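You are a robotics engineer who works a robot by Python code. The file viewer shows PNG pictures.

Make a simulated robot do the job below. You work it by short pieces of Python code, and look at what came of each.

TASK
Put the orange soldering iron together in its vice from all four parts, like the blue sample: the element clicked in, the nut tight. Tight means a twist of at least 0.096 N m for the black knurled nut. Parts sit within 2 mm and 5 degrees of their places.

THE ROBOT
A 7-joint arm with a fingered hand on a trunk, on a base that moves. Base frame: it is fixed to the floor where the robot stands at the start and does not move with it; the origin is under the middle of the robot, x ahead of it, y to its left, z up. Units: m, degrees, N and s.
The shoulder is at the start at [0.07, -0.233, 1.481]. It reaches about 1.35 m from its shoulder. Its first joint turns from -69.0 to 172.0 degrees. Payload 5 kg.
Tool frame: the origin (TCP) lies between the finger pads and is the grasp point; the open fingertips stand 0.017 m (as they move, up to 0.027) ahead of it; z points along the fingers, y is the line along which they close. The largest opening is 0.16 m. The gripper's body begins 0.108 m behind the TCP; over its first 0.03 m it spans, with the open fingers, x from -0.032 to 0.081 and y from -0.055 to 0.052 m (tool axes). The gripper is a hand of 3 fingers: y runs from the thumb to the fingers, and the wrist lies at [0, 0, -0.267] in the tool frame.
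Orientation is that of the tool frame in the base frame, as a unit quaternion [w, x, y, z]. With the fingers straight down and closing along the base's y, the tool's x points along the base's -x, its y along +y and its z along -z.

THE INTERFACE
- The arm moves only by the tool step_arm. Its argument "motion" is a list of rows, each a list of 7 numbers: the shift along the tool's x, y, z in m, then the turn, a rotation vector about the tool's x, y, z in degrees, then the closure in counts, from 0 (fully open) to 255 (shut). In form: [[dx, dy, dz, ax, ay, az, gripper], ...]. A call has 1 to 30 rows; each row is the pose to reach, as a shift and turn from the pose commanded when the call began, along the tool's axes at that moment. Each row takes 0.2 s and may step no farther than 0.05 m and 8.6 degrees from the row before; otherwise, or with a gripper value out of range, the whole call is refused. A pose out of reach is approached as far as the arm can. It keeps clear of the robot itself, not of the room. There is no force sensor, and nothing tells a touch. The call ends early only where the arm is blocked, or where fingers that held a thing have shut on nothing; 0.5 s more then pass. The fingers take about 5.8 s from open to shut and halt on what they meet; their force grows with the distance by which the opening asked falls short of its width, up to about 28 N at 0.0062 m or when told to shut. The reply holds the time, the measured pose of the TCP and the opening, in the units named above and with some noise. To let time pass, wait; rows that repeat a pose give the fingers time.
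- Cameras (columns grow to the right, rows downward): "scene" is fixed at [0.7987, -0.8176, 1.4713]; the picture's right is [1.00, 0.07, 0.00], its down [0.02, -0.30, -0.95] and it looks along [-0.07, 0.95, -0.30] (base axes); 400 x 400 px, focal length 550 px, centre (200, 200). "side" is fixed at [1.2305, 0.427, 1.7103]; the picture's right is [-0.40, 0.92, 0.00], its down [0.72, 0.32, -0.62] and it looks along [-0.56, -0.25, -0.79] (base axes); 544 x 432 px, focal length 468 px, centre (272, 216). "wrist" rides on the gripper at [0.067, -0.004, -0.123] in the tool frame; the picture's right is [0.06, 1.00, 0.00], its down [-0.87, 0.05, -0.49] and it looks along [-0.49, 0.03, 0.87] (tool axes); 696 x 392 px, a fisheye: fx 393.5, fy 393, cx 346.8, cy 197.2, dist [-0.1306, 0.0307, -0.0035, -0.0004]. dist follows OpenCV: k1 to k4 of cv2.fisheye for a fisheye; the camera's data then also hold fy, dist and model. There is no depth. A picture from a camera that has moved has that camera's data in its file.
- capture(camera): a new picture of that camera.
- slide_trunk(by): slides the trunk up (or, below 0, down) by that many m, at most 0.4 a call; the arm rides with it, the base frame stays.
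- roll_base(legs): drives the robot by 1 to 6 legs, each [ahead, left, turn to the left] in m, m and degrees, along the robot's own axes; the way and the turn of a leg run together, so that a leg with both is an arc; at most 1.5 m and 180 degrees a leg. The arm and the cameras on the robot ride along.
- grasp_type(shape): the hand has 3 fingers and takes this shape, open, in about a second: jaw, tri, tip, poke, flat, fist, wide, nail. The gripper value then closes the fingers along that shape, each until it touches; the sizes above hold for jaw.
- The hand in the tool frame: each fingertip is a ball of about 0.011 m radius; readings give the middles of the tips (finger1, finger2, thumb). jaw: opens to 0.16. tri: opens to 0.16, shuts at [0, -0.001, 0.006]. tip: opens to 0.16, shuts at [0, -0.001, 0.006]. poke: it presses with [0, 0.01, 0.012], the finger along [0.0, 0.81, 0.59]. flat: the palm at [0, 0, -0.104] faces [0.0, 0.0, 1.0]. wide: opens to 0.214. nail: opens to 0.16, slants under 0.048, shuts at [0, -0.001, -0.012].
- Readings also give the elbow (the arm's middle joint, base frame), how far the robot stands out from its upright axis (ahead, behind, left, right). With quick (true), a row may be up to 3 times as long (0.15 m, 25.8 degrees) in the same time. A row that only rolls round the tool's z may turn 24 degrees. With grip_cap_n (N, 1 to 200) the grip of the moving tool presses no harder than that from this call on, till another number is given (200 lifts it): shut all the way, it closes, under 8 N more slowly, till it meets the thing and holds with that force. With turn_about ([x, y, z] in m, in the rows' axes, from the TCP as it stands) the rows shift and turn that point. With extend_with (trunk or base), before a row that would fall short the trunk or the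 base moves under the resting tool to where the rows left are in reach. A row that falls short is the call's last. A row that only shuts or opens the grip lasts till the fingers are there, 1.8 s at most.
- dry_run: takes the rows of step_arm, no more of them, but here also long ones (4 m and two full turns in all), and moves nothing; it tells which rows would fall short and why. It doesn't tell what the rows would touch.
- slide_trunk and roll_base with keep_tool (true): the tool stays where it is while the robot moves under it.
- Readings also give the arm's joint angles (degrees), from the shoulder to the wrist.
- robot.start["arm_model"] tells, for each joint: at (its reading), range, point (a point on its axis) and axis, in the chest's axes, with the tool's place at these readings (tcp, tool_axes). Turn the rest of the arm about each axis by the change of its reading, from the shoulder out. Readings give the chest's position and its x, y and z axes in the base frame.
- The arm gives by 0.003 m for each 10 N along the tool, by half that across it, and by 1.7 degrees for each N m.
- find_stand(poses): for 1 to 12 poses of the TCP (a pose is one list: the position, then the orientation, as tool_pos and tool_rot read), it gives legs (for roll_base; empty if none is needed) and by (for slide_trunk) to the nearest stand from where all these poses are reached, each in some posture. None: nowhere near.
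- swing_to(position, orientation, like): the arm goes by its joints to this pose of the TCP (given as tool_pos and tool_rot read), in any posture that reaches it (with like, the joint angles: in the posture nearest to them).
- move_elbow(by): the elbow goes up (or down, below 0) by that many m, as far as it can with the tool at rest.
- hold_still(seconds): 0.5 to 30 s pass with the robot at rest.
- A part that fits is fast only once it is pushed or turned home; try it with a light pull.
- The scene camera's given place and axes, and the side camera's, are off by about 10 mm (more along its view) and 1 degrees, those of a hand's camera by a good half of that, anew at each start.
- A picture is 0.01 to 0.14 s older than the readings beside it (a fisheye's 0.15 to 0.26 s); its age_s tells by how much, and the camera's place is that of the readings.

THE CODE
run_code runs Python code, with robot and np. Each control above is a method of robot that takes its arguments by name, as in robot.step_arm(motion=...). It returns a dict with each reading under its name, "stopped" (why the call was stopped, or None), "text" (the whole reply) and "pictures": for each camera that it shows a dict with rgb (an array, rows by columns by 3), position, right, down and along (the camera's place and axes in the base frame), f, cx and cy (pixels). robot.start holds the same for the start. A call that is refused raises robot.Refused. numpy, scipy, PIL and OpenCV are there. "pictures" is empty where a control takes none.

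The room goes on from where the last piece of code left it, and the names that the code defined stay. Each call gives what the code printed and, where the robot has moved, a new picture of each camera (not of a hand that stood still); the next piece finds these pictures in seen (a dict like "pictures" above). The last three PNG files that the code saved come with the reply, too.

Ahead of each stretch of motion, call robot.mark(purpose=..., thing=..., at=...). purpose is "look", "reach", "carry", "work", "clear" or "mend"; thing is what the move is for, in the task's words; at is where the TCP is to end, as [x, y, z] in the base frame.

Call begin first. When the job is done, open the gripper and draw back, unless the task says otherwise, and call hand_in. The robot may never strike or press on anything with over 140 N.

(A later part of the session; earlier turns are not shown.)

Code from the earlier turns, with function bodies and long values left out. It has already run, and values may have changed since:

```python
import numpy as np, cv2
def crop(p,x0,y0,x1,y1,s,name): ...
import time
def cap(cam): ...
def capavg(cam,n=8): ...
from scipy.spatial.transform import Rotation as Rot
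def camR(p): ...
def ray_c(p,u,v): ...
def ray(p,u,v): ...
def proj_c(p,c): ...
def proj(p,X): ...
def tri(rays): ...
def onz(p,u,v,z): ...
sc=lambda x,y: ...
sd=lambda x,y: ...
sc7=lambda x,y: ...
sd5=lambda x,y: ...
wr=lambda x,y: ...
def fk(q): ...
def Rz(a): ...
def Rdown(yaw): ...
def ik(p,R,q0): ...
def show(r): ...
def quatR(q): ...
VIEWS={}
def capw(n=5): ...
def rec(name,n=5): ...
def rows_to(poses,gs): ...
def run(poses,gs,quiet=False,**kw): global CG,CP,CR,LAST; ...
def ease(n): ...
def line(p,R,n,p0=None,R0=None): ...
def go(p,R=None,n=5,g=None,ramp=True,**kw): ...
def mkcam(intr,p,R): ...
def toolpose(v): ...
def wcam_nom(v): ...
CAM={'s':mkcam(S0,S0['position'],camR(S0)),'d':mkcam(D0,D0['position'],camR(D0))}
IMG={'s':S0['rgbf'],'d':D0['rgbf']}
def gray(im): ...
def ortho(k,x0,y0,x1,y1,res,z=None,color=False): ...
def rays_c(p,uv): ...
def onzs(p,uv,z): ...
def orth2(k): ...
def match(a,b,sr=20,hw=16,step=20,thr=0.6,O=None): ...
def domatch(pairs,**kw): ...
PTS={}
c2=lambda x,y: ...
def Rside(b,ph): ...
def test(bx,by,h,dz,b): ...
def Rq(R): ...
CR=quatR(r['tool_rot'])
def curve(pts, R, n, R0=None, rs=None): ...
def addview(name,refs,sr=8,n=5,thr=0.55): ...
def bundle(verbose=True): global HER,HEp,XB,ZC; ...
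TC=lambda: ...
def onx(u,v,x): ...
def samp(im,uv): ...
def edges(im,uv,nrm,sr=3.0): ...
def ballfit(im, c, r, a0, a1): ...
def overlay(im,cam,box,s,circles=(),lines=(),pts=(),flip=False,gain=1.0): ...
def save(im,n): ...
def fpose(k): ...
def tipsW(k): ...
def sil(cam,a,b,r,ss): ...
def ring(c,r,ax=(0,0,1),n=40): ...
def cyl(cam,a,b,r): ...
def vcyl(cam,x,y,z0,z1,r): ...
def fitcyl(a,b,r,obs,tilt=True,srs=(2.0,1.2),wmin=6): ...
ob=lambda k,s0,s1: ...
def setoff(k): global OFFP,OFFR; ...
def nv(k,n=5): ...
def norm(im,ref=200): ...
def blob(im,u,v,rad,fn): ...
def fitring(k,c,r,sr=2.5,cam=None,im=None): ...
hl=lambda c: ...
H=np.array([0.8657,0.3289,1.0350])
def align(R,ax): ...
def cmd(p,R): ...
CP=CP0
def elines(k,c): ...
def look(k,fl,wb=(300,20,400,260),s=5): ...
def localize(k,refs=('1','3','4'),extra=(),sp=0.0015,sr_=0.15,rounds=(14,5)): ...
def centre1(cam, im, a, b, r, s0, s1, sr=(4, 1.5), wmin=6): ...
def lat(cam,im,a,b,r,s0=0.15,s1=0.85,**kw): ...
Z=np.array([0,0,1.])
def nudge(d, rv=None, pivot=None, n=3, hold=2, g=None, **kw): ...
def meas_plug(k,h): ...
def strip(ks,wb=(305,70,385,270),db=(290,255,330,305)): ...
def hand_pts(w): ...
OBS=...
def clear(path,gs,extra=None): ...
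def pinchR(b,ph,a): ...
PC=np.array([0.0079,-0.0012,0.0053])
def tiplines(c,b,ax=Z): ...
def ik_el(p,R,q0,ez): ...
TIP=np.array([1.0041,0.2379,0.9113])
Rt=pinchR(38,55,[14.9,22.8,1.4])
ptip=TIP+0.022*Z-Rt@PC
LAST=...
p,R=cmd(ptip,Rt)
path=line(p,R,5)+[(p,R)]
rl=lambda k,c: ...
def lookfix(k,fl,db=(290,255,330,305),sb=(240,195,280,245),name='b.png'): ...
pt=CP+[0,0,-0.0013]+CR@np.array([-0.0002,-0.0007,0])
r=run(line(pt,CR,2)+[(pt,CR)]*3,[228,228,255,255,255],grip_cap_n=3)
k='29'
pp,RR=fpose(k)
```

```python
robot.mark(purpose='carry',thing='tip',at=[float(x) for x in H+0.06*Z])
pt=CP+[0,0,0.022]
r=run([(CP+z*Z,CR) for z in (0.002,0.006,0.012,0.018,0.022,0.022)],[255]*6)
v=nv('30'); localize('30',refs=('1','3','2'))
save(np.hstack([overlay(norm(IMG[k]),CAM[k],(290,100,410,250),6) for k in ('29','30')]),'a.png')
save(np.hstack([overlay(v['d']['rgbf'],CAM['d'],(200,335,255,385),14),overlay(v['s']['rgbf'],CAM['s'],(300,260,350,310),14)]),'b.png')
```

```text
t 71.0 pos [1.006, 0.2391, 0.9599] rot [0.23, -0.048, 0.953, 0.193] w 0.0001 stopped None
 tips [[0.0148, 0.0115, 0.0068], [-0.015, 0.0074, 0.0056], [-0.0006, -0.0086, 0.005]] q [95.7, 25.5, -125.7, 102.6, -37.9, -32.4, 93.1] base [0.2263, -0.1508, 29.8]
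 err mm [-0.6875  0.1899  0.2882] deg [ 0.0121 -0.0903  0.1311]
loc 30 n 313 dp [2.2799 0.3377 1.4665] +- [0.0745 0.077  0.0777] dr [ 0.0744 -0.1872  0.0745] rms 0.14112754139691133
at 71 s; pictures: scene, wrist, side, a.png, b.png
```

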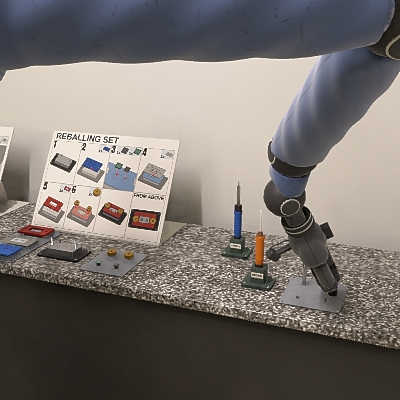

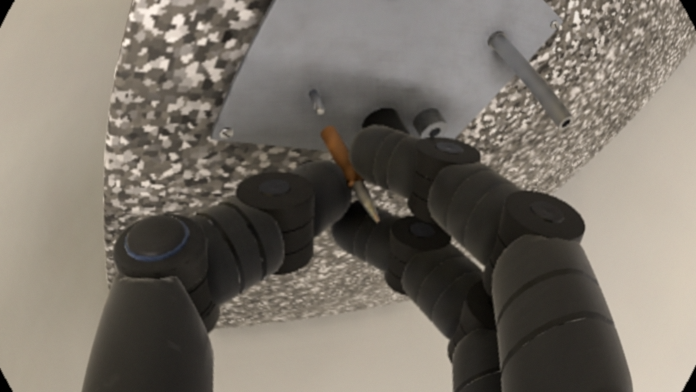

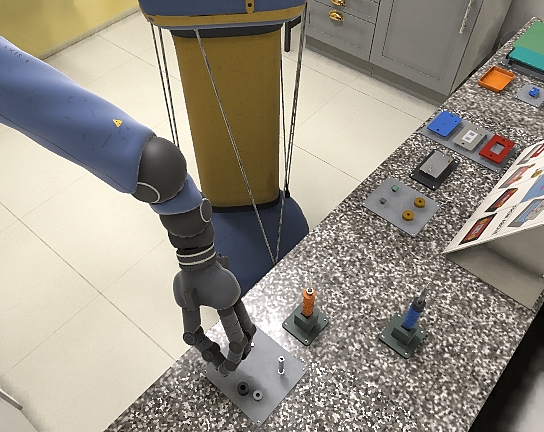

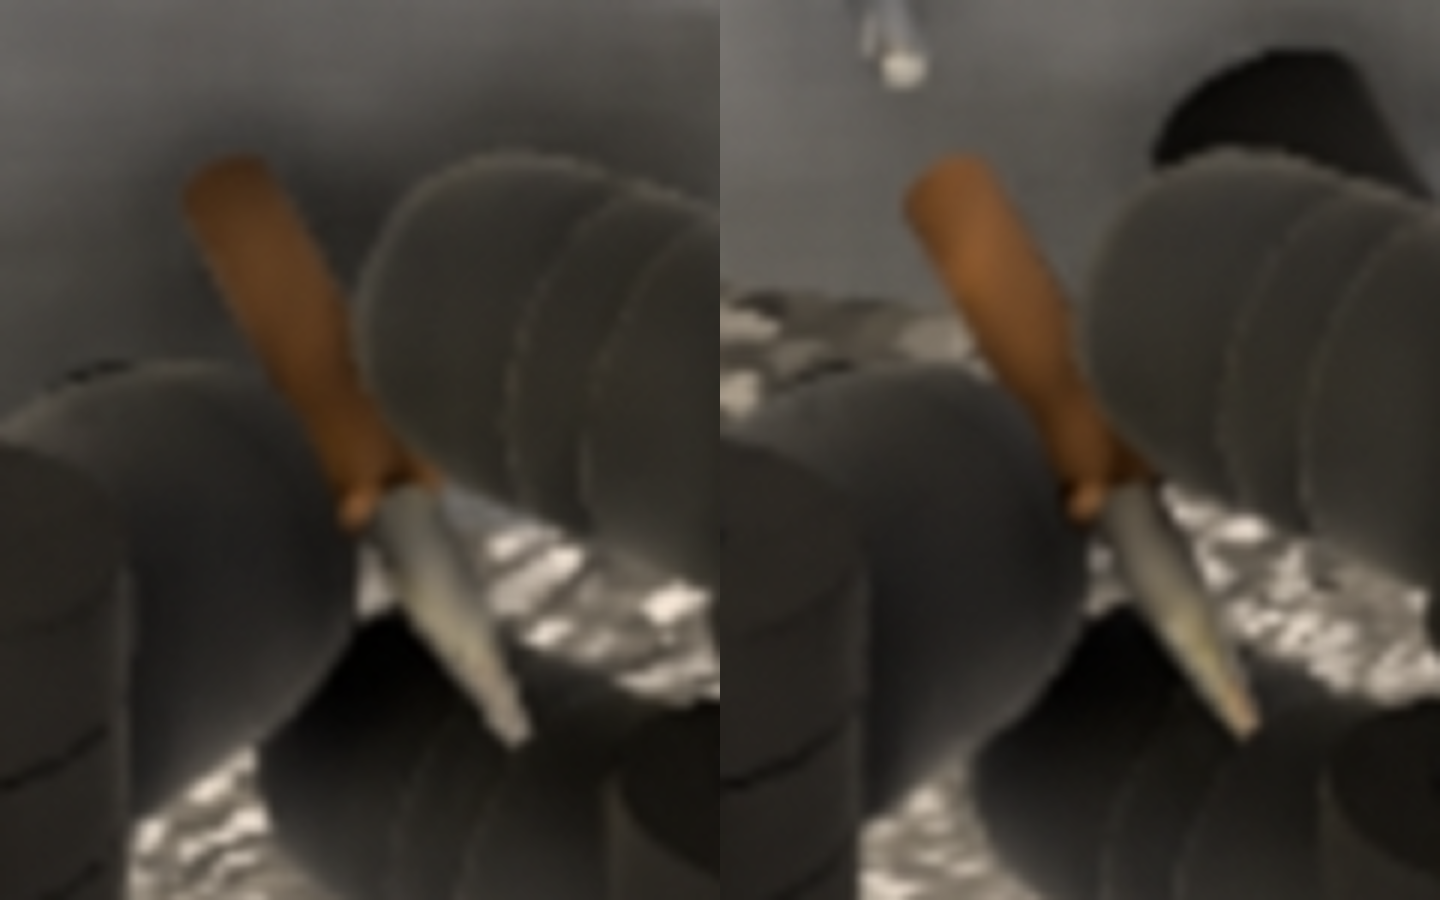

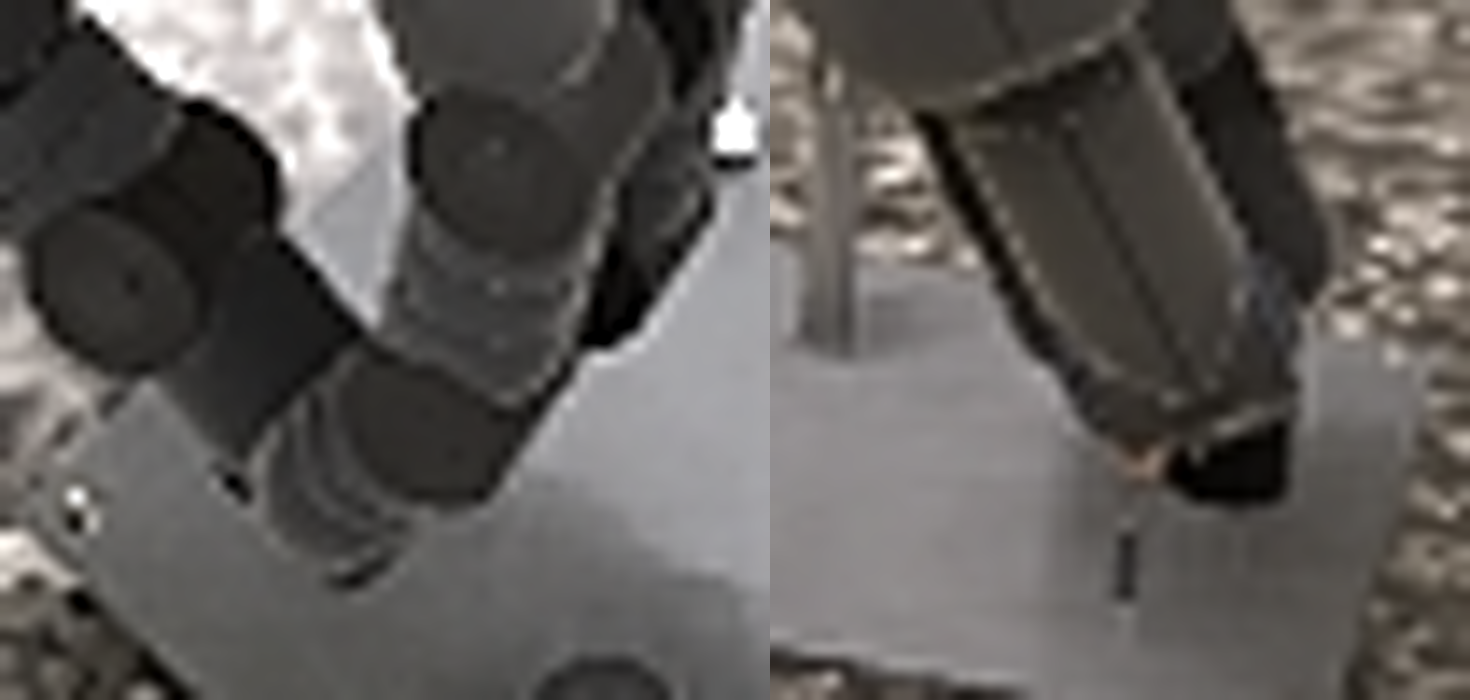

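```python
t=time.time()
SIGP,SIGR=0.001,np.radians(0.15)
PTS['htop']['2']=tuple(proj(CAM['2'],np.array([0.8655,0.3288,1.0358])))
domatch([(a,b) for a in ('25','28','29','30') for b in ('1','3','d')]+[('25','28'),('28','29'),('29','30'),('28','30'),('25','4')],sr=5,thr=0.65,step=24)
oldH=H.copy()
bundle(); print(time.time()-t)
TP=fitcyl([1.0041,0.2379,0.913],[1.0041,0.2379,0.935],0.0031,[ob(k,0.1,0.9) for k in ('2','3','s','d','25','28')],tilt=False,srs=(2,1))
```

```text
25 1 110 shift 0.12 ncc 0.91
25 3 83 shift 0.11 ncc 0.91
25 d 19 shift 0.12 ncc 0.83
28 1 107 shift 0.13 ncc 0.89
28 3 70 shift 0.12 ncc 0.89
28 d 36 shift 0.10 ncc 0.85
29 1 92 shift 0.14 ncc 0.90
29 3 53 shift 0.10 ncc 0.88
29 d 34 shift 0.09 ncc 0.86
30 1 98 shift 0.11 ncc 0.91
30 3 53 shift 0.12 ncc 0.88
30 d 36 shift 0.07 ncc 0.88
25 28 70 shift 0.13 ncc 0.90
28 29 101 shift 0.14 ncc 0.93
29 30 78 shift 0.12 ncc 0.93
28 30 78 shift 0.10 ncc 0.94
25 4 57 shift 0.19 ncc 0.83
{('0', '1'): 0.12, ('1', '2'): 0.11, ('0', '2'): 0.13, ('1', 'd'): 0.09, ('2', 'd'): 0.08, ('0', 'd'): 0.1, ('1', 's'): 0.09, ('2', 's'): 0.09, ('3', '1'): 0.09, ('3', 'd'): 0.07, ('4', '1'): 0.19, ('4', '2'): 0.18, ('4', 'd'): 0.1, ('4', '3'): 0.17, ('25', '1'): 0.1, ('25', '3'): 0.11, ('25', 'd'): 0.09, ('28', '1'): 0.08, ('28', '3'): 0.1, ('28', 'd'): 0.06, ('29', '1'): 0.11, ('29', '3'): 0.12, ('29', 'd'): 0.06, ('30', '1'): 0.11, ('30', '3'): 0.13, ('30', 'd'): 0.06, ('25', '28'): 0.13, ('28', '29'): 0.21, ('29', '30'): 0.14, ('28', '30'): 0.11, ('25', '4'): 0.19, 'htop': 0.31, 'sleeve_top': 0.14, 'stud': 0.24, 'nut_top': 0.27, 'el_top': 0.27}
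HE [ 0.0674 -0.0028 -0.1184] +- [0.0012 0.0013 0.0013] [0.1363 0.0457 0.2997] +- [0.0528 0.0888 0.0797] ZC 0.9053 0.0014 stands [ 1.1713  0.3025  0.9607  0.8175 -0.0907 -0.5483]
0 [0.29 0.08 0.24] [-0.07  0.01 -0.09]
1 [ 1.03  0.22 -0.  ] [-0.06  0.03 -0.05]
2 [-0.83 -0.24 -0.13] [-0.05  0.04  0.01]
3 [-1.25  0.58 -0.7 ] [-0.09  0.06 -0.02]
4 [-0.    0.23 -0.53] [-0.07  0.14 -0.06]
25 [-0.02 -0.62  1.2 ] [ 0.11 -0.21  0.12]
28 [0.25 0.47 0.13] [-0.04 -0.01  0.02]
29 [ 0.14 -0.55 -0.28] [ 0.02 -0.08  0.01]
30 [ 0.26 -0.11 -0.04] [ 0.05 -0.1   0.05]
htop [0.8633 0.3323 1.0334] [0.0002, 0.0002, 0.0004]
sleeve_top [0.9655 0.3261 0.9649] [0.0004, 0.0003, 0.0002]
stud [0.9446 0.2595 0.9145] [0.0003, 0.0004, 0.0005]
nut_top [1.0229 0.2806 0.9248] [0.0004, 0.0004, 0.0005]
el_top [1.0227 0.308  0.9712] [0.0004, 0.0004, 0.0005]
12.665907621383667
fit [1.0043 0.241  0.913 ] [1.0043 0.241  0.935 ] D 0.36 [(14, 0.01), (17, 0.33), (9, 0.01), (11, 0.21), (23, -0.09), (22, 0.07), (25, -0.39), (25, -0.19), (3, -0.63), (6, -0.02), (8, -0.61)]
at 71 s; pictures: none, as the robot has not moved
```

```python
SH=np.array([-0.0026,0.00375,-0.00235]); H=oldH+SH+[0.0001,0,0]
OBS={n:(o[0]+SH[0],o[1]+SH[1],o[2]+SH[2],o[3]+SH[2],o[4]) for n,o in OBS.items()}
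TIP=TIP+SH
TP=fitcyl(TIP+0.002*Z,TIP+0.024*Z,0.0031,[ob(k,0.1,0.9) for k in ('2','3','s','d','25','28')],tilt=False,srs=(2,1))
TIP[:2]=TP[0][:2]
def arcz(cam,im,c,r,ax=Z,near=True,sr=3,span=50):
    # height correction of a rim, from its arc nearest to (or farthest from) the camera
    c=np.array(c,float)
    for s_ in (sr,1.5):
        d=cam['position']-c; d-=ax*(d@ax); d/=np.linalg.norm(d); d=d if near else -d; e=np.cross(ax,d); a=np.radians(np.linspace(-span,span,15))
        P=c+r*(np.outer(np.cos(a),d)+np.outer(np.sin(a),e)); u=proj(cam,P); n=(proj(cam,P+1e-4*ax)-u)/1e-4; s=np.linalg.norm(n,axis=1); n/=s[:,None]
        ee,w=edges(im,u,n,s_); c=c+ax*np.median((((ee-u)*n).sum(1)/s)[w>3])
    return c
def chroma(im):
    s=im.sum(-1,keepdims=True)+15; return (im/s*400).astype(np.float32)
for k in ('25','28'):
    print(k,arcz(CAM[k],IMG[k],TIP,0.0031),arcz(CAM[k],chroma(IMG[k]),TIP,0.0031),lat(CAM[k],IMG[k],TIP,TIP+0.026*Z,0.0031),lat(CAM[k],chroma(IMG[k]),TIP,TIP+0.026*Z,0.0031))
def zon(cam,uv,xy):
    o,d=ray(cam,*uv); t=((np.array(xy)[:2]-o[:2])@d[:2])/(d[:2]@d[:2]); return o+t*d
print('apex',zon(CAM['28'],(250+660/6,80+843/6),TIP),'peg top',zon(CAM['30'],(290+(903-720)/6,100+68/6),TIP))
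for k in ('29',):
    print(k,arcz(CAM[k],IMG[k],TIP,0.0031),arcz(CAM[k],chroma(IMG[k]),TIP,0.0031),lat(CAM[k],chroma(IMG[k]),TIP,TIP+0.005*Z,0.0031),lat(CAM[k],chroma(IMG[k]),TIP+0.005*Z,TIP+0.012*Z,0.0031))
    print('apex',zon(CAM[k],(290+518/6,100+737/6),TIP))
print('scene peg',lat(CAM['s'],VIEWS['30']['s']['rgbf'],TIP,TIP+0.011*Z,0.002,sr=(1.2,1)))
```

```text
fit [1.0016 0.2417 0.911 ] [1.0016 0.2417 0.933 ] D 6.10 [(25, 0.11), (25, -0.02), (25, -0.02), (25, -0.15), (23, -0.11), (25, -0.22), (25, -0.12), (25, 0.11), (22, -0.2), (25, -0.01), (23, 0.36), (25, 0.12)]
25 [1.0016 0.2417 0.9094] [1.0016 0.2417 0.9098] (np.float64(-4.9353505213983306e-05), array([ 0.3167, -0.9485,  0.    ]), np.float64(0.005994060930268506)) (np.float64(-0.00010105141977731781), array([ 0.3171, -0.9484,  0.    ]), np.float64(0.005790853142011571))
28 [1.0016 0.2417 0.9094] [1.0016 0.2417 0.9097] (np.float64(9.072010137760309e-05), array([ 0.4305, -0.9026,  0.    ]), np.float64(0.006195080164785524)) (np.float64(-0.00011437008334257224), array([ 0.432 , -0.9019,  0.    ]), np.float64(0.006060568113236019))
apex [1.0017 0.2416 0.9513] peg top [1.0016 0.2417 0.9209]
29 [1.0016 0.2417 0.91  ] [1.0016 0.2417 0.9102] (np.float64(0.0002840517434371599), array([ 0.4405, -0.8978,  0.    ]), np.float64(0.005820325595764669)) (np.float64(-0.00032431100776695107), array([ 0.4451, -0.8955,  0.    ]), np.float64(0.0062010680350066206))
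apex [1.0002 0.2444 0.9524]
scene peg (np.float64(-0.00015575712784642157), array([ 0.9834, -0.1816,  0.    ]), np.float64(0.002962250222938843))
at 71 s; pictures: none, as the robot has not moved
```

```python
e_=np.array([0.44,-0.9,0]); f_=np.array([0.9,0.44,0]); T0=np.r_[TIP[:2],0]
pp,RR=fpose('29')
tB=RR.T@(T0+0.0004*e_-0.0001*f_+0.90995*Z-pp); tA=RR.T@(T0-0.00303*e_+0.0013*f_+0.9518*Z-pp); tX=(tB-tA)/np.linalg.norm(tB-tA)
print(tB,tA,np.linalg.norm(tB-tA))
setoff('30'); OFFT=CR.T@OFFP
RT=H+0.0525*Z
Ri=align(Rt,tX); p,R=cmd(RT+[0.04,-0.028,0.012]-Ri@tB,Ri)
del OBS['tip']; OBS['peg']=(TIP[0],TIP[1],0.9,0.921,0.002)
path=curve([CP+[0,0,0.09],p+[0.06,-0.04,0.0],p],R,13)+[(p,R)]
clear(path,[255]*14,extra=np.array([np.r_[tB,0.003]]))
d=robot.dry_run(motion=rows_to(path,[255]*len(path)))['text']; print(d)
if d.startswith('every row'):
    r=run(path,[255]*14); v=nv('31'); localize('31',refs=('1','3','d','25'))
    def tl(k,c):
        p,R=fpose(k); B=p+R@tB; ax=-R@tX
        return cyl(c,B,B+0.0262*ax,0.00305)+[ring(B+0.0419*ax,0.0007,ax)]+vcyl(c,RT[0],RT[1],H[2],RT[2],0.00175)
    k='31'; u=proj(CAM[k],RT); print(u,proj(CAM[k],H))
    save(overlay(IMG[k],CAM[k],(290,0,530,250),5,lines=tl(k,CAM[k])+hl(CAM[k])),'a.png')
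```

```text
[ 0.0175 -0.0073  0.022 ] [-0.0014  0.0107 -0.0109] 0.04201424531798703
off [-0.4306 -0.7289 -0.549 ] [-0.0665  0.1874 -0.1853]
{'handle': (72, 12), 'rod': (38, 12), 'vice': (109, 0), 'sample': (178, 12), 'sleeve': (57, 0), 'nut': (37, 0), 'holder': (60, 0), 'peg': (20, 0), 'mat': (31, 0)}
every row is in reach
fingertips at the last pose, as now bent (base frame): [[0.895, 0.314, 1.118], [0.922, 0.308, 1.13], [0.911, 0.294, 1.118]]
t 74.0 pos [0.9059, 0.2996, 1.1256] rot [0.227, -0.035, 0.945, 0.231] w 0.0001 stopped None
 tips [[0.0148, 0.0115, 0.0068], [-0.015, 0.0074, 0.0056], [-0.0006, -0.0086, 0.005]] q [105.6, 20.9, -117.0, 113.4, -52.5, -30.9, 112.7] base [0.2263, -0.1508, 29.8]
 err mm [-2.0346 -0.0022  0.7931] deg [-0.3587  0.178  -0.1428]
loc 31 n 538 dp [ 1.9176 -2.1231 -0.982 ] +- [0.1413 0.1509 0.1381] dr [0.1304 0.0123 0.0093] rms 0.08792192662900293
[410.7143  28.6696] [353.376  -24.9536]
at 74 s; pictures: scene, wrist, side, a.png
```

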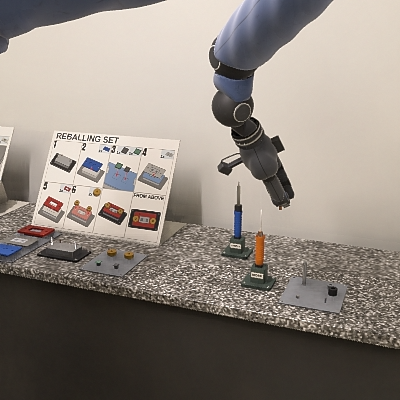

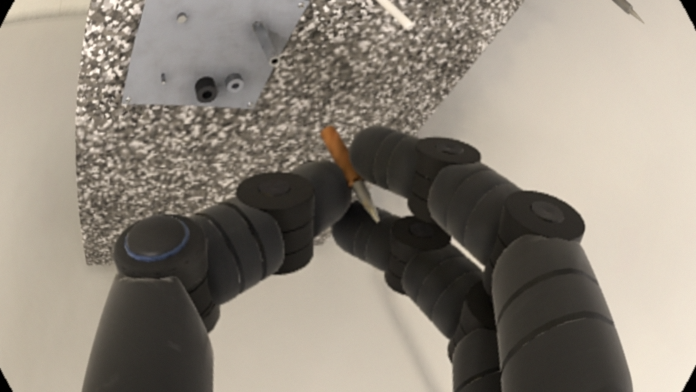

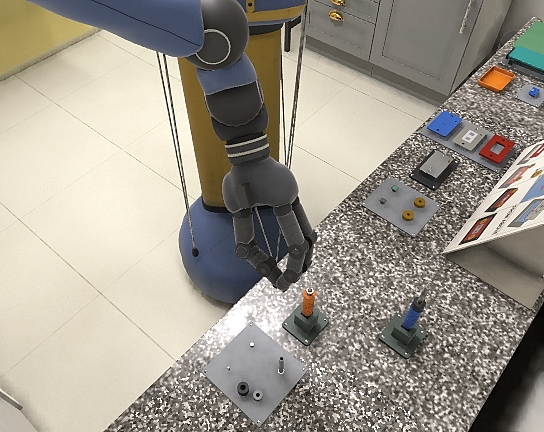

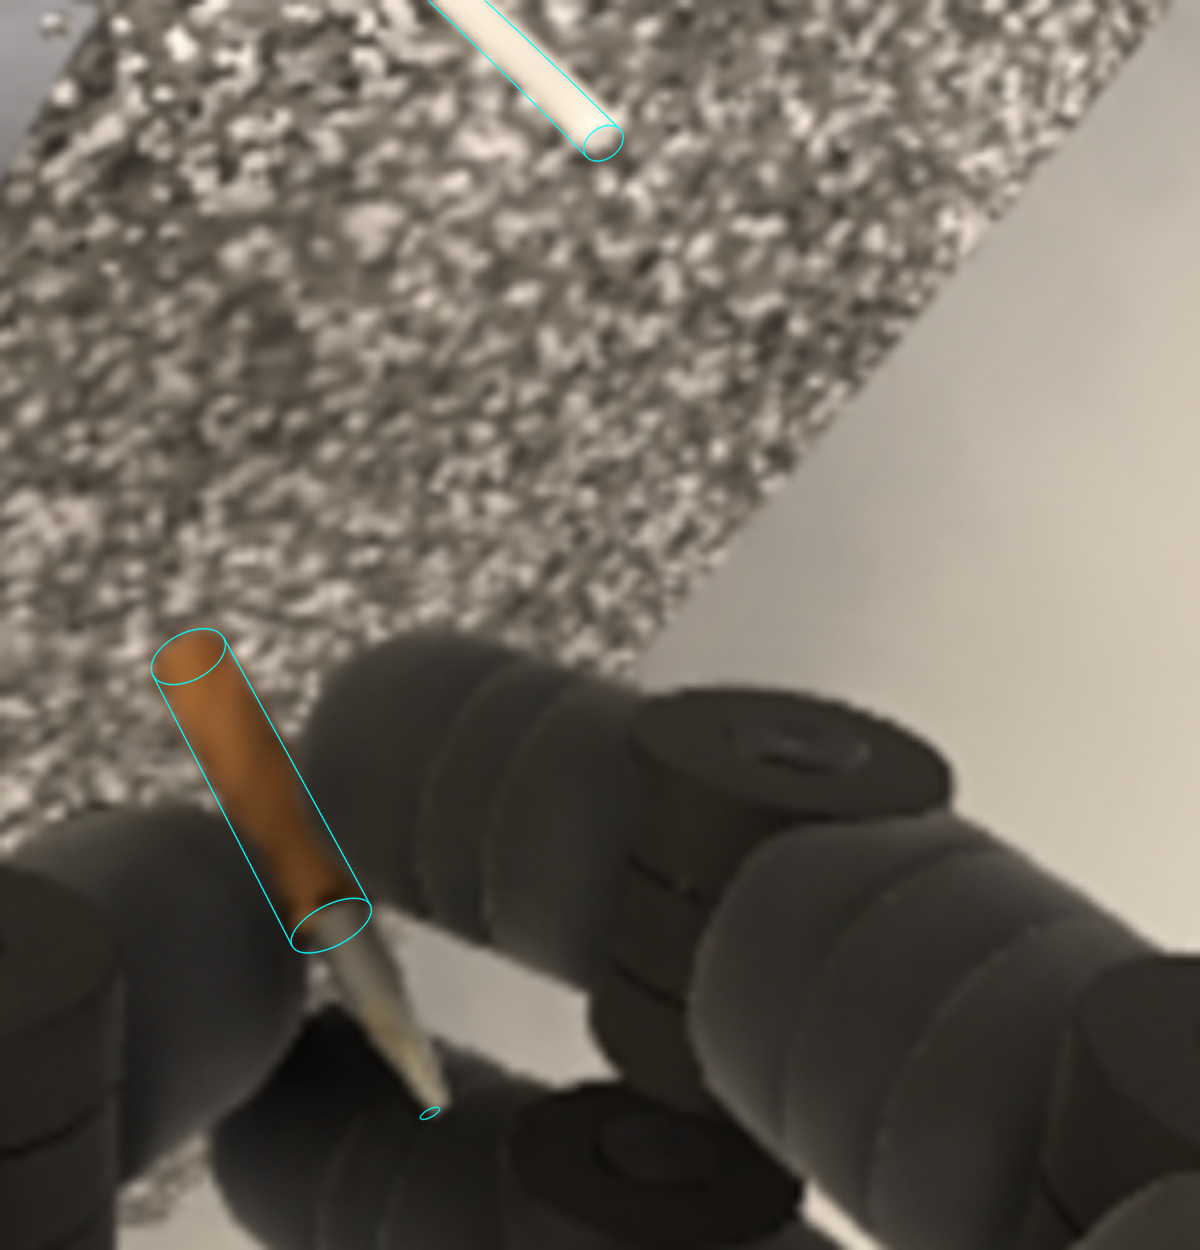

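```python
RT=H+0.0517*Z
setoff('31'); OFFT=CR.T@OFFP
p,R=cmd(RT+0.006*Z-Ri@tB,Ri)
path=curve([p+0.006*Z,p],R,6)+[(p,R)]*2
r=run(path,[255]*8); v=nv('32'); localize('32',refs=('1','3','d','25'))
def meas_tip(k,show_=True):
    c=CAM[k]; p,R=fpose(k); B=p+R@tB; ax=-R@tX
    print('model: bottom - rod top',(B-RT)*1000,'tilt',np.degrees(ax[:2]))
    a=lat(c,IMG[k],RT-0.02*Z,RT-0.003*Z,0.00175,sr=(4,1.5)); b=lat(c,chroma(IMG[k]),B,B+0.008*ax,0.00305,sr=(3,1.5)); b2=lat(c,IMG[k],B,B+0.008*ax,0.00305,sr=(2,1.5))
    print('rod lat %.2f w %.2f | tip lat %.2f/%.2f w %.2f/%.2f | lateral offset %.2f along'%(a[0]*1e3,a[2]*1e3,b[0]*1e3,b2[0]*1e3,b[2]*1e3,b2[2]*1e3,((B-RT)@a[1]+(b[0]+b2[0])/2-a[0])*1e3),a[1])
    if show_:
        save(np.hstack([overlay(IMG[k],c,(260,10,400,240),5,lines=tl(k,c)+hl(c)),overlay(IMG[k],c,(260,10,400,240),5)]),'a.png')
        im=VIEWS[k]['s']['rgbf']; box=(246,186,276,226)
        save(np.hstack([overlay(im,CAM['s'],box,22,lines=tl(k,CAM['s'])),overlay(im,CAM['s'],box,22)]),'b.png')
meas_tip('32')
```

```text
off [-0.7453  1.5101 -0.1574] [ 0.2283 -0.1905  0.1333]
t 75.7 pos [0.8675, 0.3303, 1.119] rot [0.231, -0.038, 0.943, 0.237] w 0.0001 stopped None
 tips [[0.0148, 0.0115, 0.0068], [-0.015, 0.0074, 0.0056], [-0.0006, -0.0086, 0.005]] q [105.1, 15.9, -116.7, 113.1, -54.3, -32.8, 117.6] base [0.2263, -0.1508, 29.8]
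 err mm [-0.1152  0.5114  0.5408] deg [-0.0121  0.0153 -0.0787]
loc 32 n 477 dp [-0.3984 -1.1523 -0.1411] +- [0.144  0.1621 0.1503] dr [ 0.0171  0.0225 -0.0145] rms 0.0845146810192809
model: bottom - rod top [-0.3357  1.5956  6.6059] tilt [-0.1528 -0.2331]
rod lat -0.13 w 3.86 | tip lat 0.02/0.12 w 5.68/6.43 | lateral offset -1.36 along [ 0.4867 -0.8736  0.    ]
at 76 s; pictures: scene, wrist, side, a.png, b.png
```

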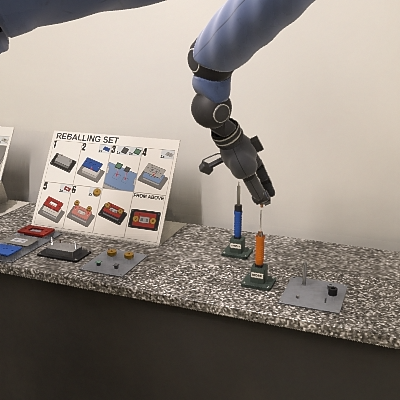

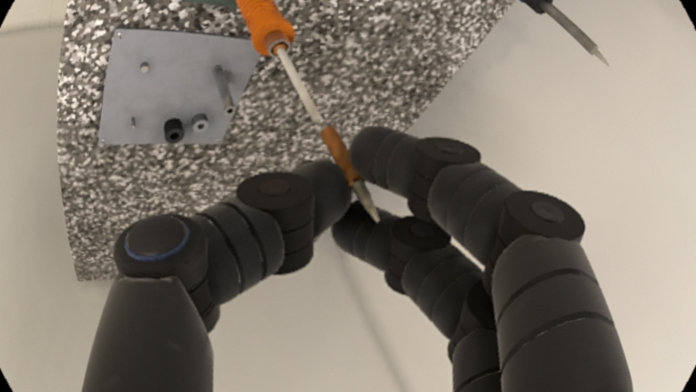

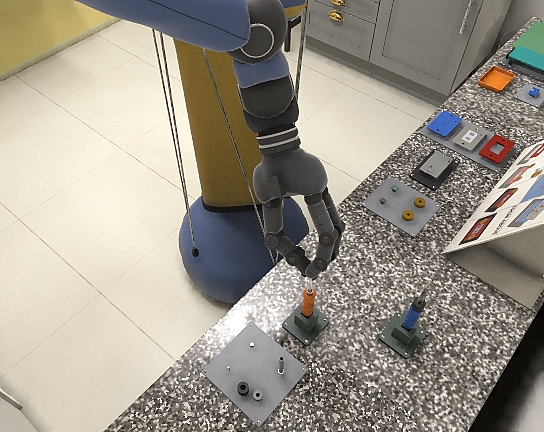

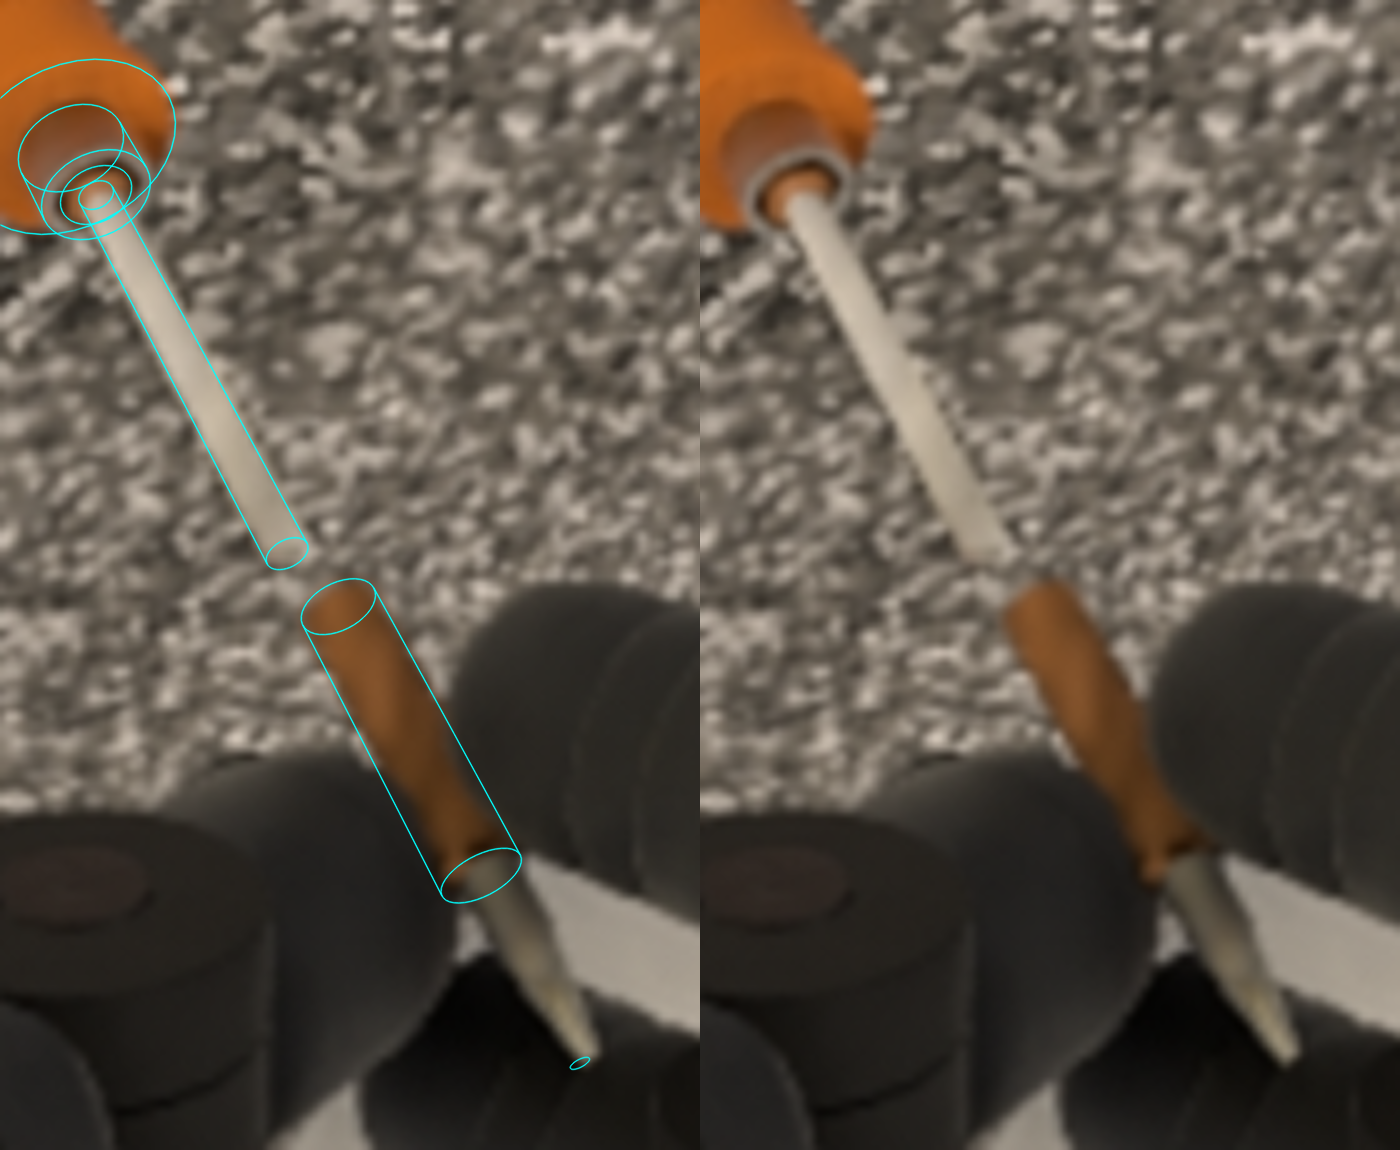

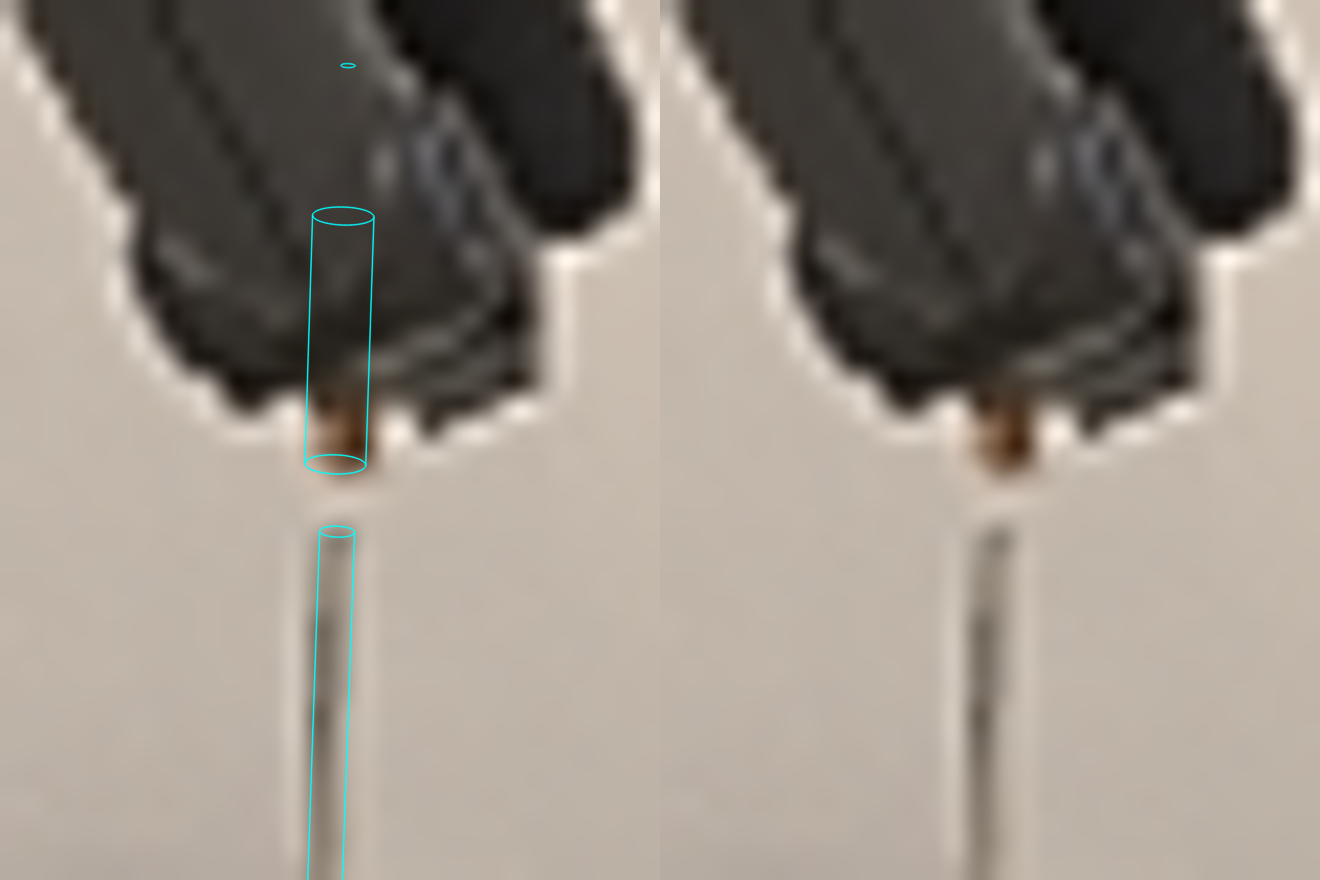

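```python
k='32'; im=VIEWS[k]['s']['rgbf']; p,R=fpose(k); B=p+R@tB
print(proj(CAM['s'],np.array([B+0.003*Z,RT-0.003*Z,RT-0.02*Z,RT-0.04*Z])))
np.set_printoptions(linewidth=200)
print(np.arange(256,268))
for ch in (0,2): print(im[203:208,256:268,ch].round().astype(int))
print(im[209:226,256:268,2].round().astype(int))
def scx(im,X,ch=2,hw=4):
    # sideways offset (mm) of a thin dark thing from point X in the scene picture, by centroid against the wall
    u,v_=proj(CAM['s'],X); j=int(v_); u=u+(j+.5-v_)*(-0.032); i=np.arange(int(u)-hw,int(u)+hw+1)
    row=im[j,i,ch]; bg=np.linspace(im[j,i[0]-1,ch],im[j,i[-1]+1,ch],len(i)+2)[1:-1]; w=np.maximum(bg-row,0)
    return round(float(((w*(i+.5)).sum()/w.sum()-u)*2.23),2),int(w.sum())
print([scx(im,RT-z*Z) for z in np.arange(0.002,0.04,0.0024)])
print([scx(im,B+z*Z) for z in (0.0005,0.003)])
for kk in ('28','30','31'): print(kk,[scx(VIEWS[kk]['s']['rgbf'],RT-z*Z) for z in np.arange(0.002,0.03,0.0048)])
print(fitcyl(RT-0.025*Z,RT-0.002*Z,0.00175,[ob('31',0.1,0.95),ob('32',0.05,0.95)],tilt=False))
```

```text
[[261.2853 205.8217]
 [261.2796 211.4493]
 [261.0287 218.6791]
 [260.7361 227.1076]]
[256 257 258 259 260 261 262 263 264 265 266 267]
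[[ 44  28  45  63  55  68  71  77  68  73  82  77]
 [127  77 169 212  80  81  77 138 133  65  56  74]
 [211 212 216 228 167 120  86 215 228  86 169 221]
 [196 196 197 208 157 106  79 201 207 206 204 201]
 [194 194 195 203 195 146 155 186 199 196 197 195]]
[[ 31  16  33  49  37  47  50  60  54  62  71  65]
 [109  60 151 189  49  43  43 113 115  50  41  58]
 [188 191 193 198 124  67  41 184 206  67 150 202]
 [172 173 172 177 113  54  34 170 184 184 182 178]
 [171 170 171 175 160 105 119 158 175 173 174 172]]
[[170 171 172 171 178 168 173 173 171 171 171 171]
 [170 171 170 174 145 115 168 171 171 169 170 170]
 [170 170 169 176 136 130 176 172 170 170 170 170]
 [169 169 169 177 129 134 174 169 170 170 169 170]
 [168 169 170 178 123 132 175 170 169 170 170 169]
 [168 169 172 180  98 128 178 172 172 169 170 170]
 [169 169 172 183 100 132 178 170 170 170 169 169]
 [170 169 171 183 102 133 179 172 171 170 170 169]
 [169 169 171 182 103 136 178 171 170 170 169 169]
 [168 168 170 183  83 149 177 170 170 169 168 169]
 [168 167 169 182  92 150 176 170 170 168 167 168]
 [167 166 167 178 100 151 174 169 169 169 168 167]
 [165 166 166 176 106 150 173 169 168 168 167 167]
 [164 164 168 175 110 148 172 167 168 168 167 167]
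 [164 164 167 174 113 146 171 170 168 166 167 167]
 [163 165 164 173 116 143 171 168 168 167 167 166]
 [162 162 163 160 121 152 171 170 168 168 168 168]]
[(-0.56, 76), (-0.61, 76), (-0.55, 82), (-0.61, 112), (-0.65, 105), (-0.62, 105), (-0.53, 98), (-0.78, 104), (-0.75, 93), (-0.59, 84), (-0.51, 77), (-0.51, 76), (-0.2, 70), (-0.04, 71), (-0.48, 63), (-0.14, 63)]
[(1.11, 343), (3.06, 363)]
code54:12: RuntimeWarning: invalid value encountered in scalar divide
  return round(float(((w*(i+.5)).sum()/w.sum()-u)*2.23),2),int(w.sum())
28 [(7.95, 37), (8.76, 28), (nan, 0), (nan, 0), (4.07, 66), (0.9, 18)]
30 [(-0.6, 7), (1.34, 3), (nan, 0), (0.72, 12), (0.56, 8), (-0.09, 24)]
31 [(0.85, 8), (0.77, 5), (-3.66, 1), (0.45, 6), (1.11, 6), (0.89, 21)]
fit [0.8626 0.3324 1.0594] [0.8626 0.3324 1.0823] D 3.83 [(21, 0.08), (18, 0.06), (24, 0.06), (21, 0.04)]
(array([0.8626, 0.3324, 1.0594]), array([0.8626, 0.3324, 1.0823]), np.float64(0.0019161693913311785))
at 76 s; pictures: none, as the robot has not moved
```

```python
RT=np.array([0.8626,0.3324,RT[2]])
r=nudge([-0.00055,-0.00186,-0.004],n=3,hold=2)
v=nv('33'); localize('33',refs=('1','3','d','25')); meas_tip('33')
def rawscene(k):
    im=VIEWS[k]['s']['rgbf']; p,R=fpose(k); B=p+R@tB; u=proj(CAM['s'],np.array([B+0.003*Z,np.r_[RT[:2],B[2]+0.003]])); print(u); j=int(u[0,1])
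    print(np.arange(257,266)); print(im[j-2:j+6,257:266,2].round().astype(int))
rawscene('33')
```

```text
t 76.8 pos [0.8662, 0.3264, 1.1157] rot [0.231, -0.038, 0.943, 0.237] w 0.0001 stopped None
 tips [[0.0148, 0.0115, 0.0068], [-0.015, 0.0074, 0.0056], [-0.0006, -0.0086, 0.005]] q [104.8, 16.0, -116.8, 113.3, -54.2, -33.2, 117.6] base [0.2263, -0.1508, 29.8]
 err mm [-0.8652 -1.5286  1.2408] deg [-0.0121  0.0153 -0.0787]
loc 33 n 466 dp [ 0.3326  0.8968 -1.0833] +- [0.1451 0.1573 0.1494] dr [ 0.0155  0.0213 -0.0197] rms 0.09011382631051966
model: bottom - rod top [-0.3037 -0.0056  2.3634] tilt [-0.154  -0.2315]
rod lat -0.52 w 4.75 | tip lat 0.05/0.02 w 5.73/6.33 | lateral offset 0.41 along [ 0.4991 -0.8665  0.    ]
[[260.9982 207.8983]
 [261.1359 207.9002]]
[257 258 259 260 261 262 263 264 265]
[[ 22  37  52  32  57  48  47  61  65]
 [ 66 161 153  28  40  72 114 105  53]
 [193 190 210  39  37  79 200 128 116]
 [172 174 195  37  29  41 186 176 183]
 [169 173 185 142 107 146 182 173 173]
 [169 170 180 133 102 175 175 170 170]
 [170 171 179 122  97 184 172 170 169]
 [169 170 179 117 100 183 171 169 170]]
at 77 s; pictures: scene, wrist, side, a.png, b.png
```

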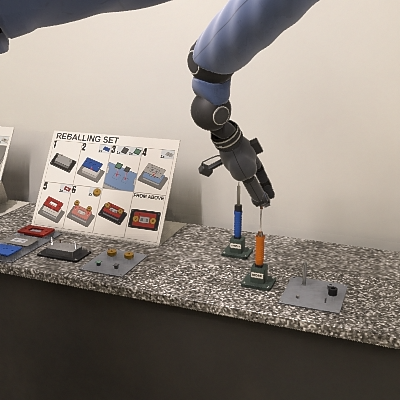

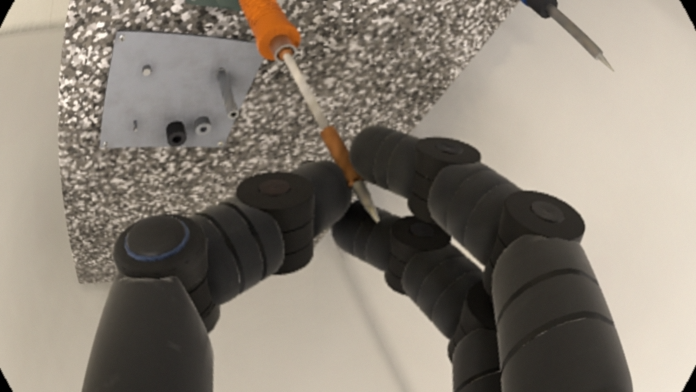

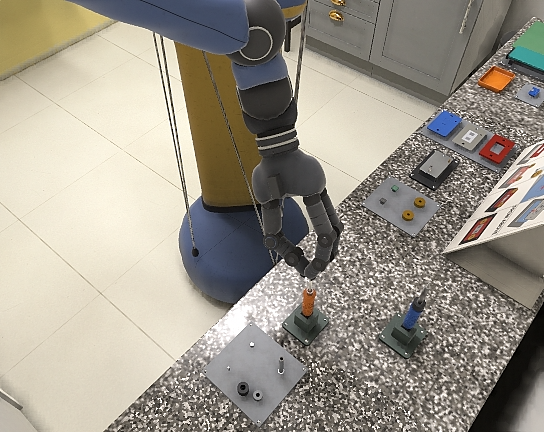

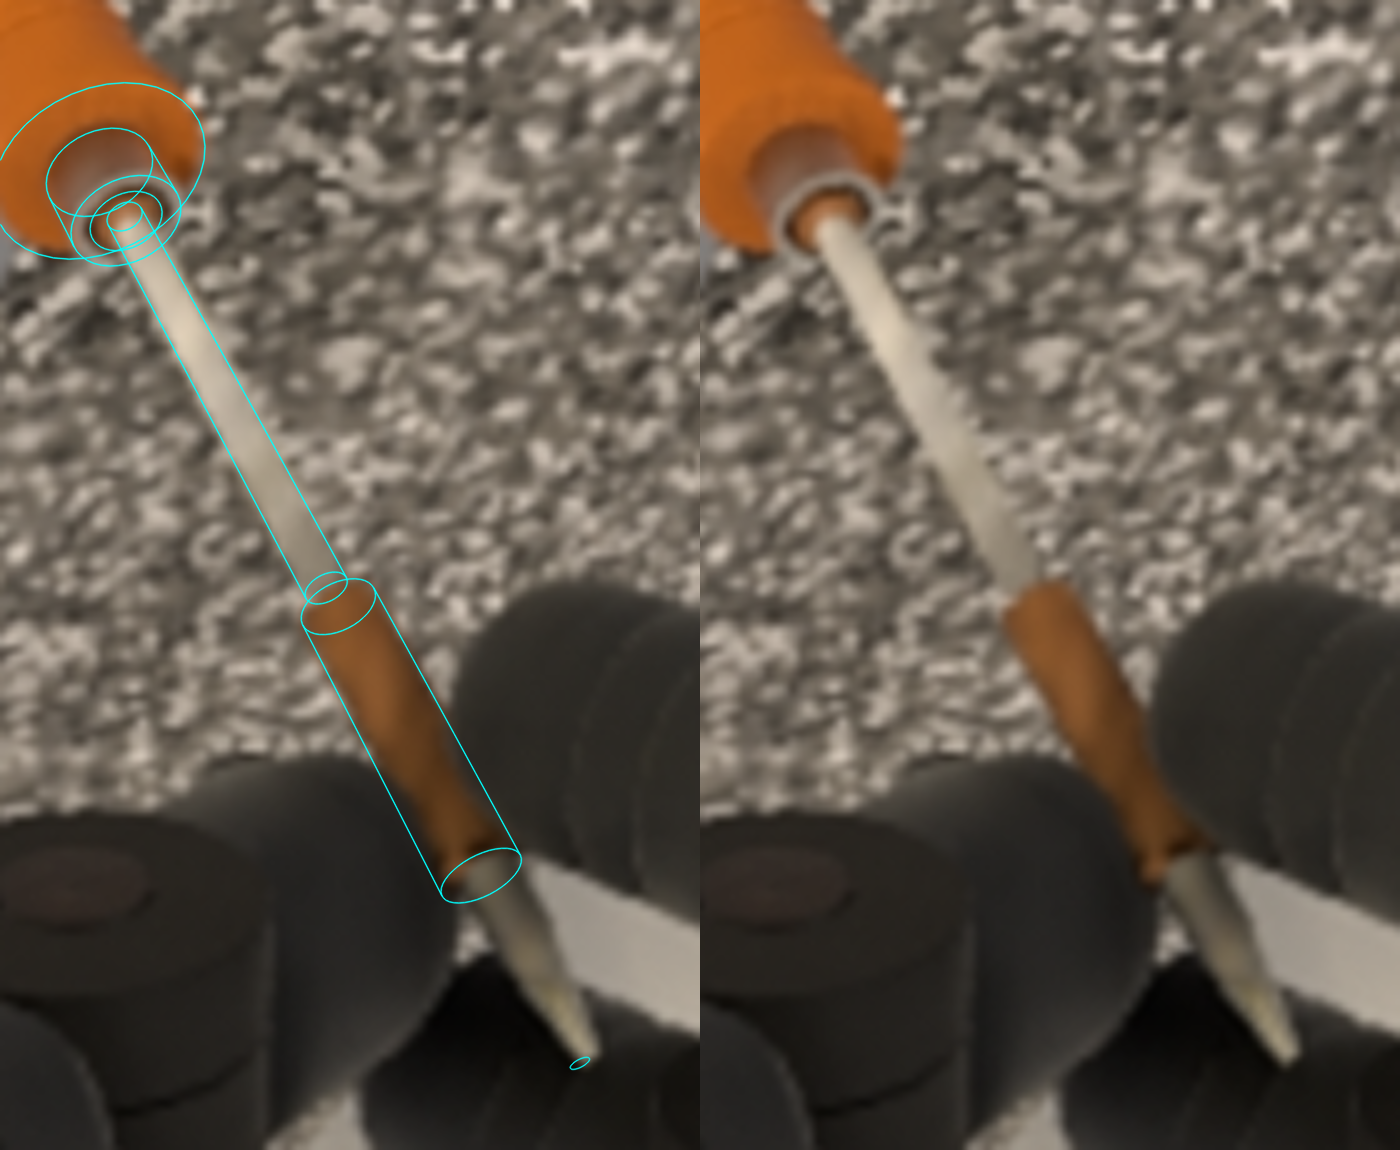

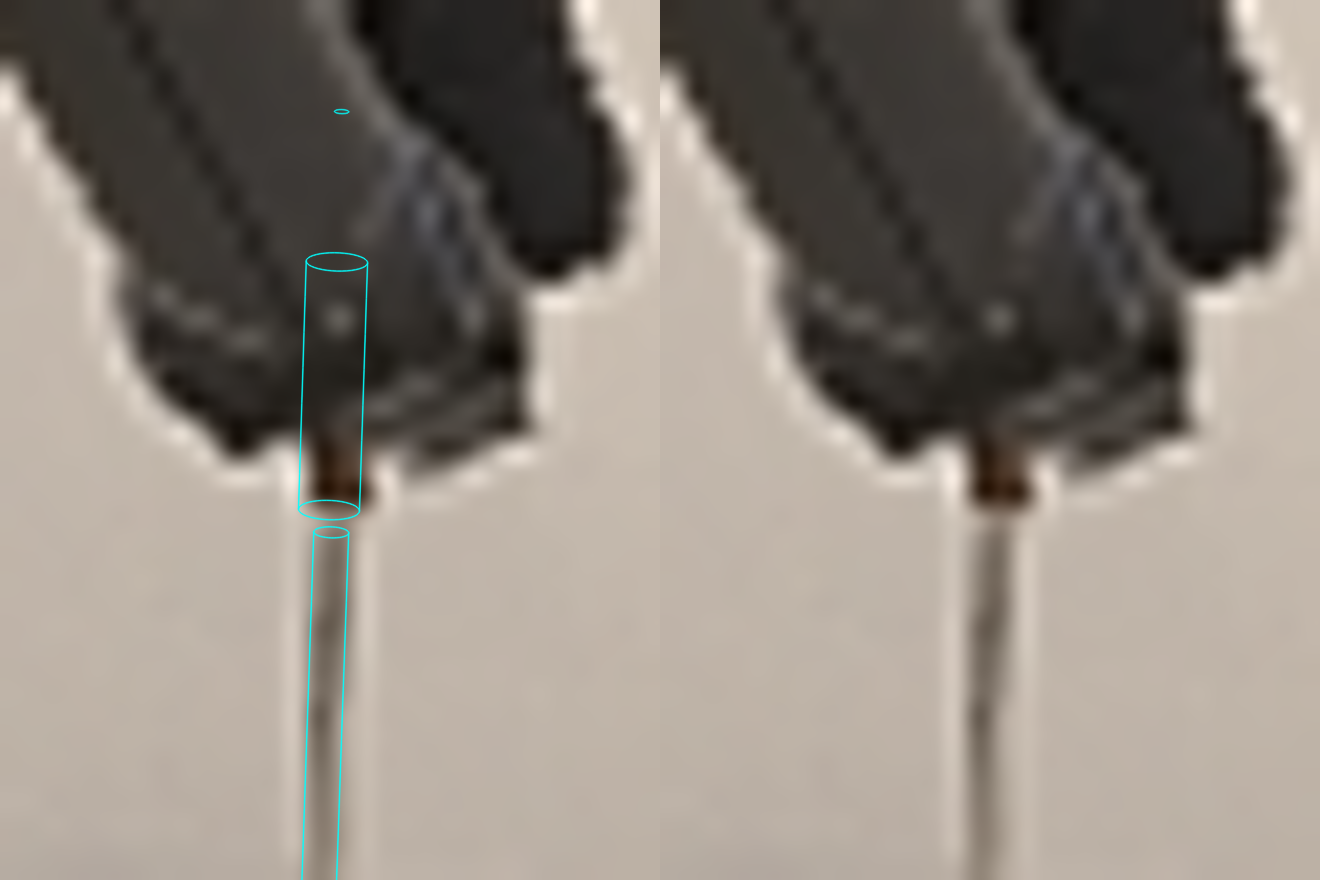

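```python
p1=CP+[-0.0003,-0.0002,-0.001]
r=run([(p1-z*Z,CR) for z in (0,0.001,0.0025,0.004,0.0055,0.0055,0.0055)],[255]*7)
v=nv('34'); localize('34',refs=('1','3','d','25')); meas_tip('34'); rawscene('34')
```

```text
t 78.4 pos [0.8655, 0.3277, 1.1087] rot [0.231, -0.038, 0.943, 0.237] w 0.0001 stopped None
 tips [[0.0148, 0.0115, 0.0068], [-0.015, 0.0074, 0.0056], [-0.0006, -0.0086, 0.005]] q [104.2, 16.0, -117.0, 113.2, -53.9, -33.8, 117.3] base [0.2263, -0.1508, 29.8]
 err mm [-1.2652 -0.0286  0.7408] deg [-0.0121  0.0153 -0.0787]
loc 34 n 463 dp [ 0.6675 -1.9692 -0.6397] +- [0.1344 0.139  0.1403] dr [ 0.0089  0.054  -0.0144] rms 0.0988551693208313
model: bottom - rod top [-0.6852 -1.5752 -4.1911] tilt [-0.1213 -0.2249]
rod lat 0.46 w 4.43 | tip lat -0.00/-0.13 w 5.82/6.12 | lateral offset 0.49 along [ 0.5013 -0.8653  0.    ]
[[260.7564 210.9277]
 [261.039  210.7069]]
[257 258 259 260 261 262 263 264 265]
[[ 28  38  30  62  71  49  64  54  65]
 [ 51 151  39  13  55  88  78  67  71]
 [207 204 155  38  83 145 215  50 119]
 [175 178 151  27  72 129 187 193 189]
 [169 172 195  34  81 164 174 173 172]
 [168 173 190  65 113 185 172 171 169]
 [168 171 189  91  94 184 171 170 170]
 [168 171 186  90 121 183 170 170 169]]
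at 78 s; pictures: scene, wrist, side, a.png, b.png
```

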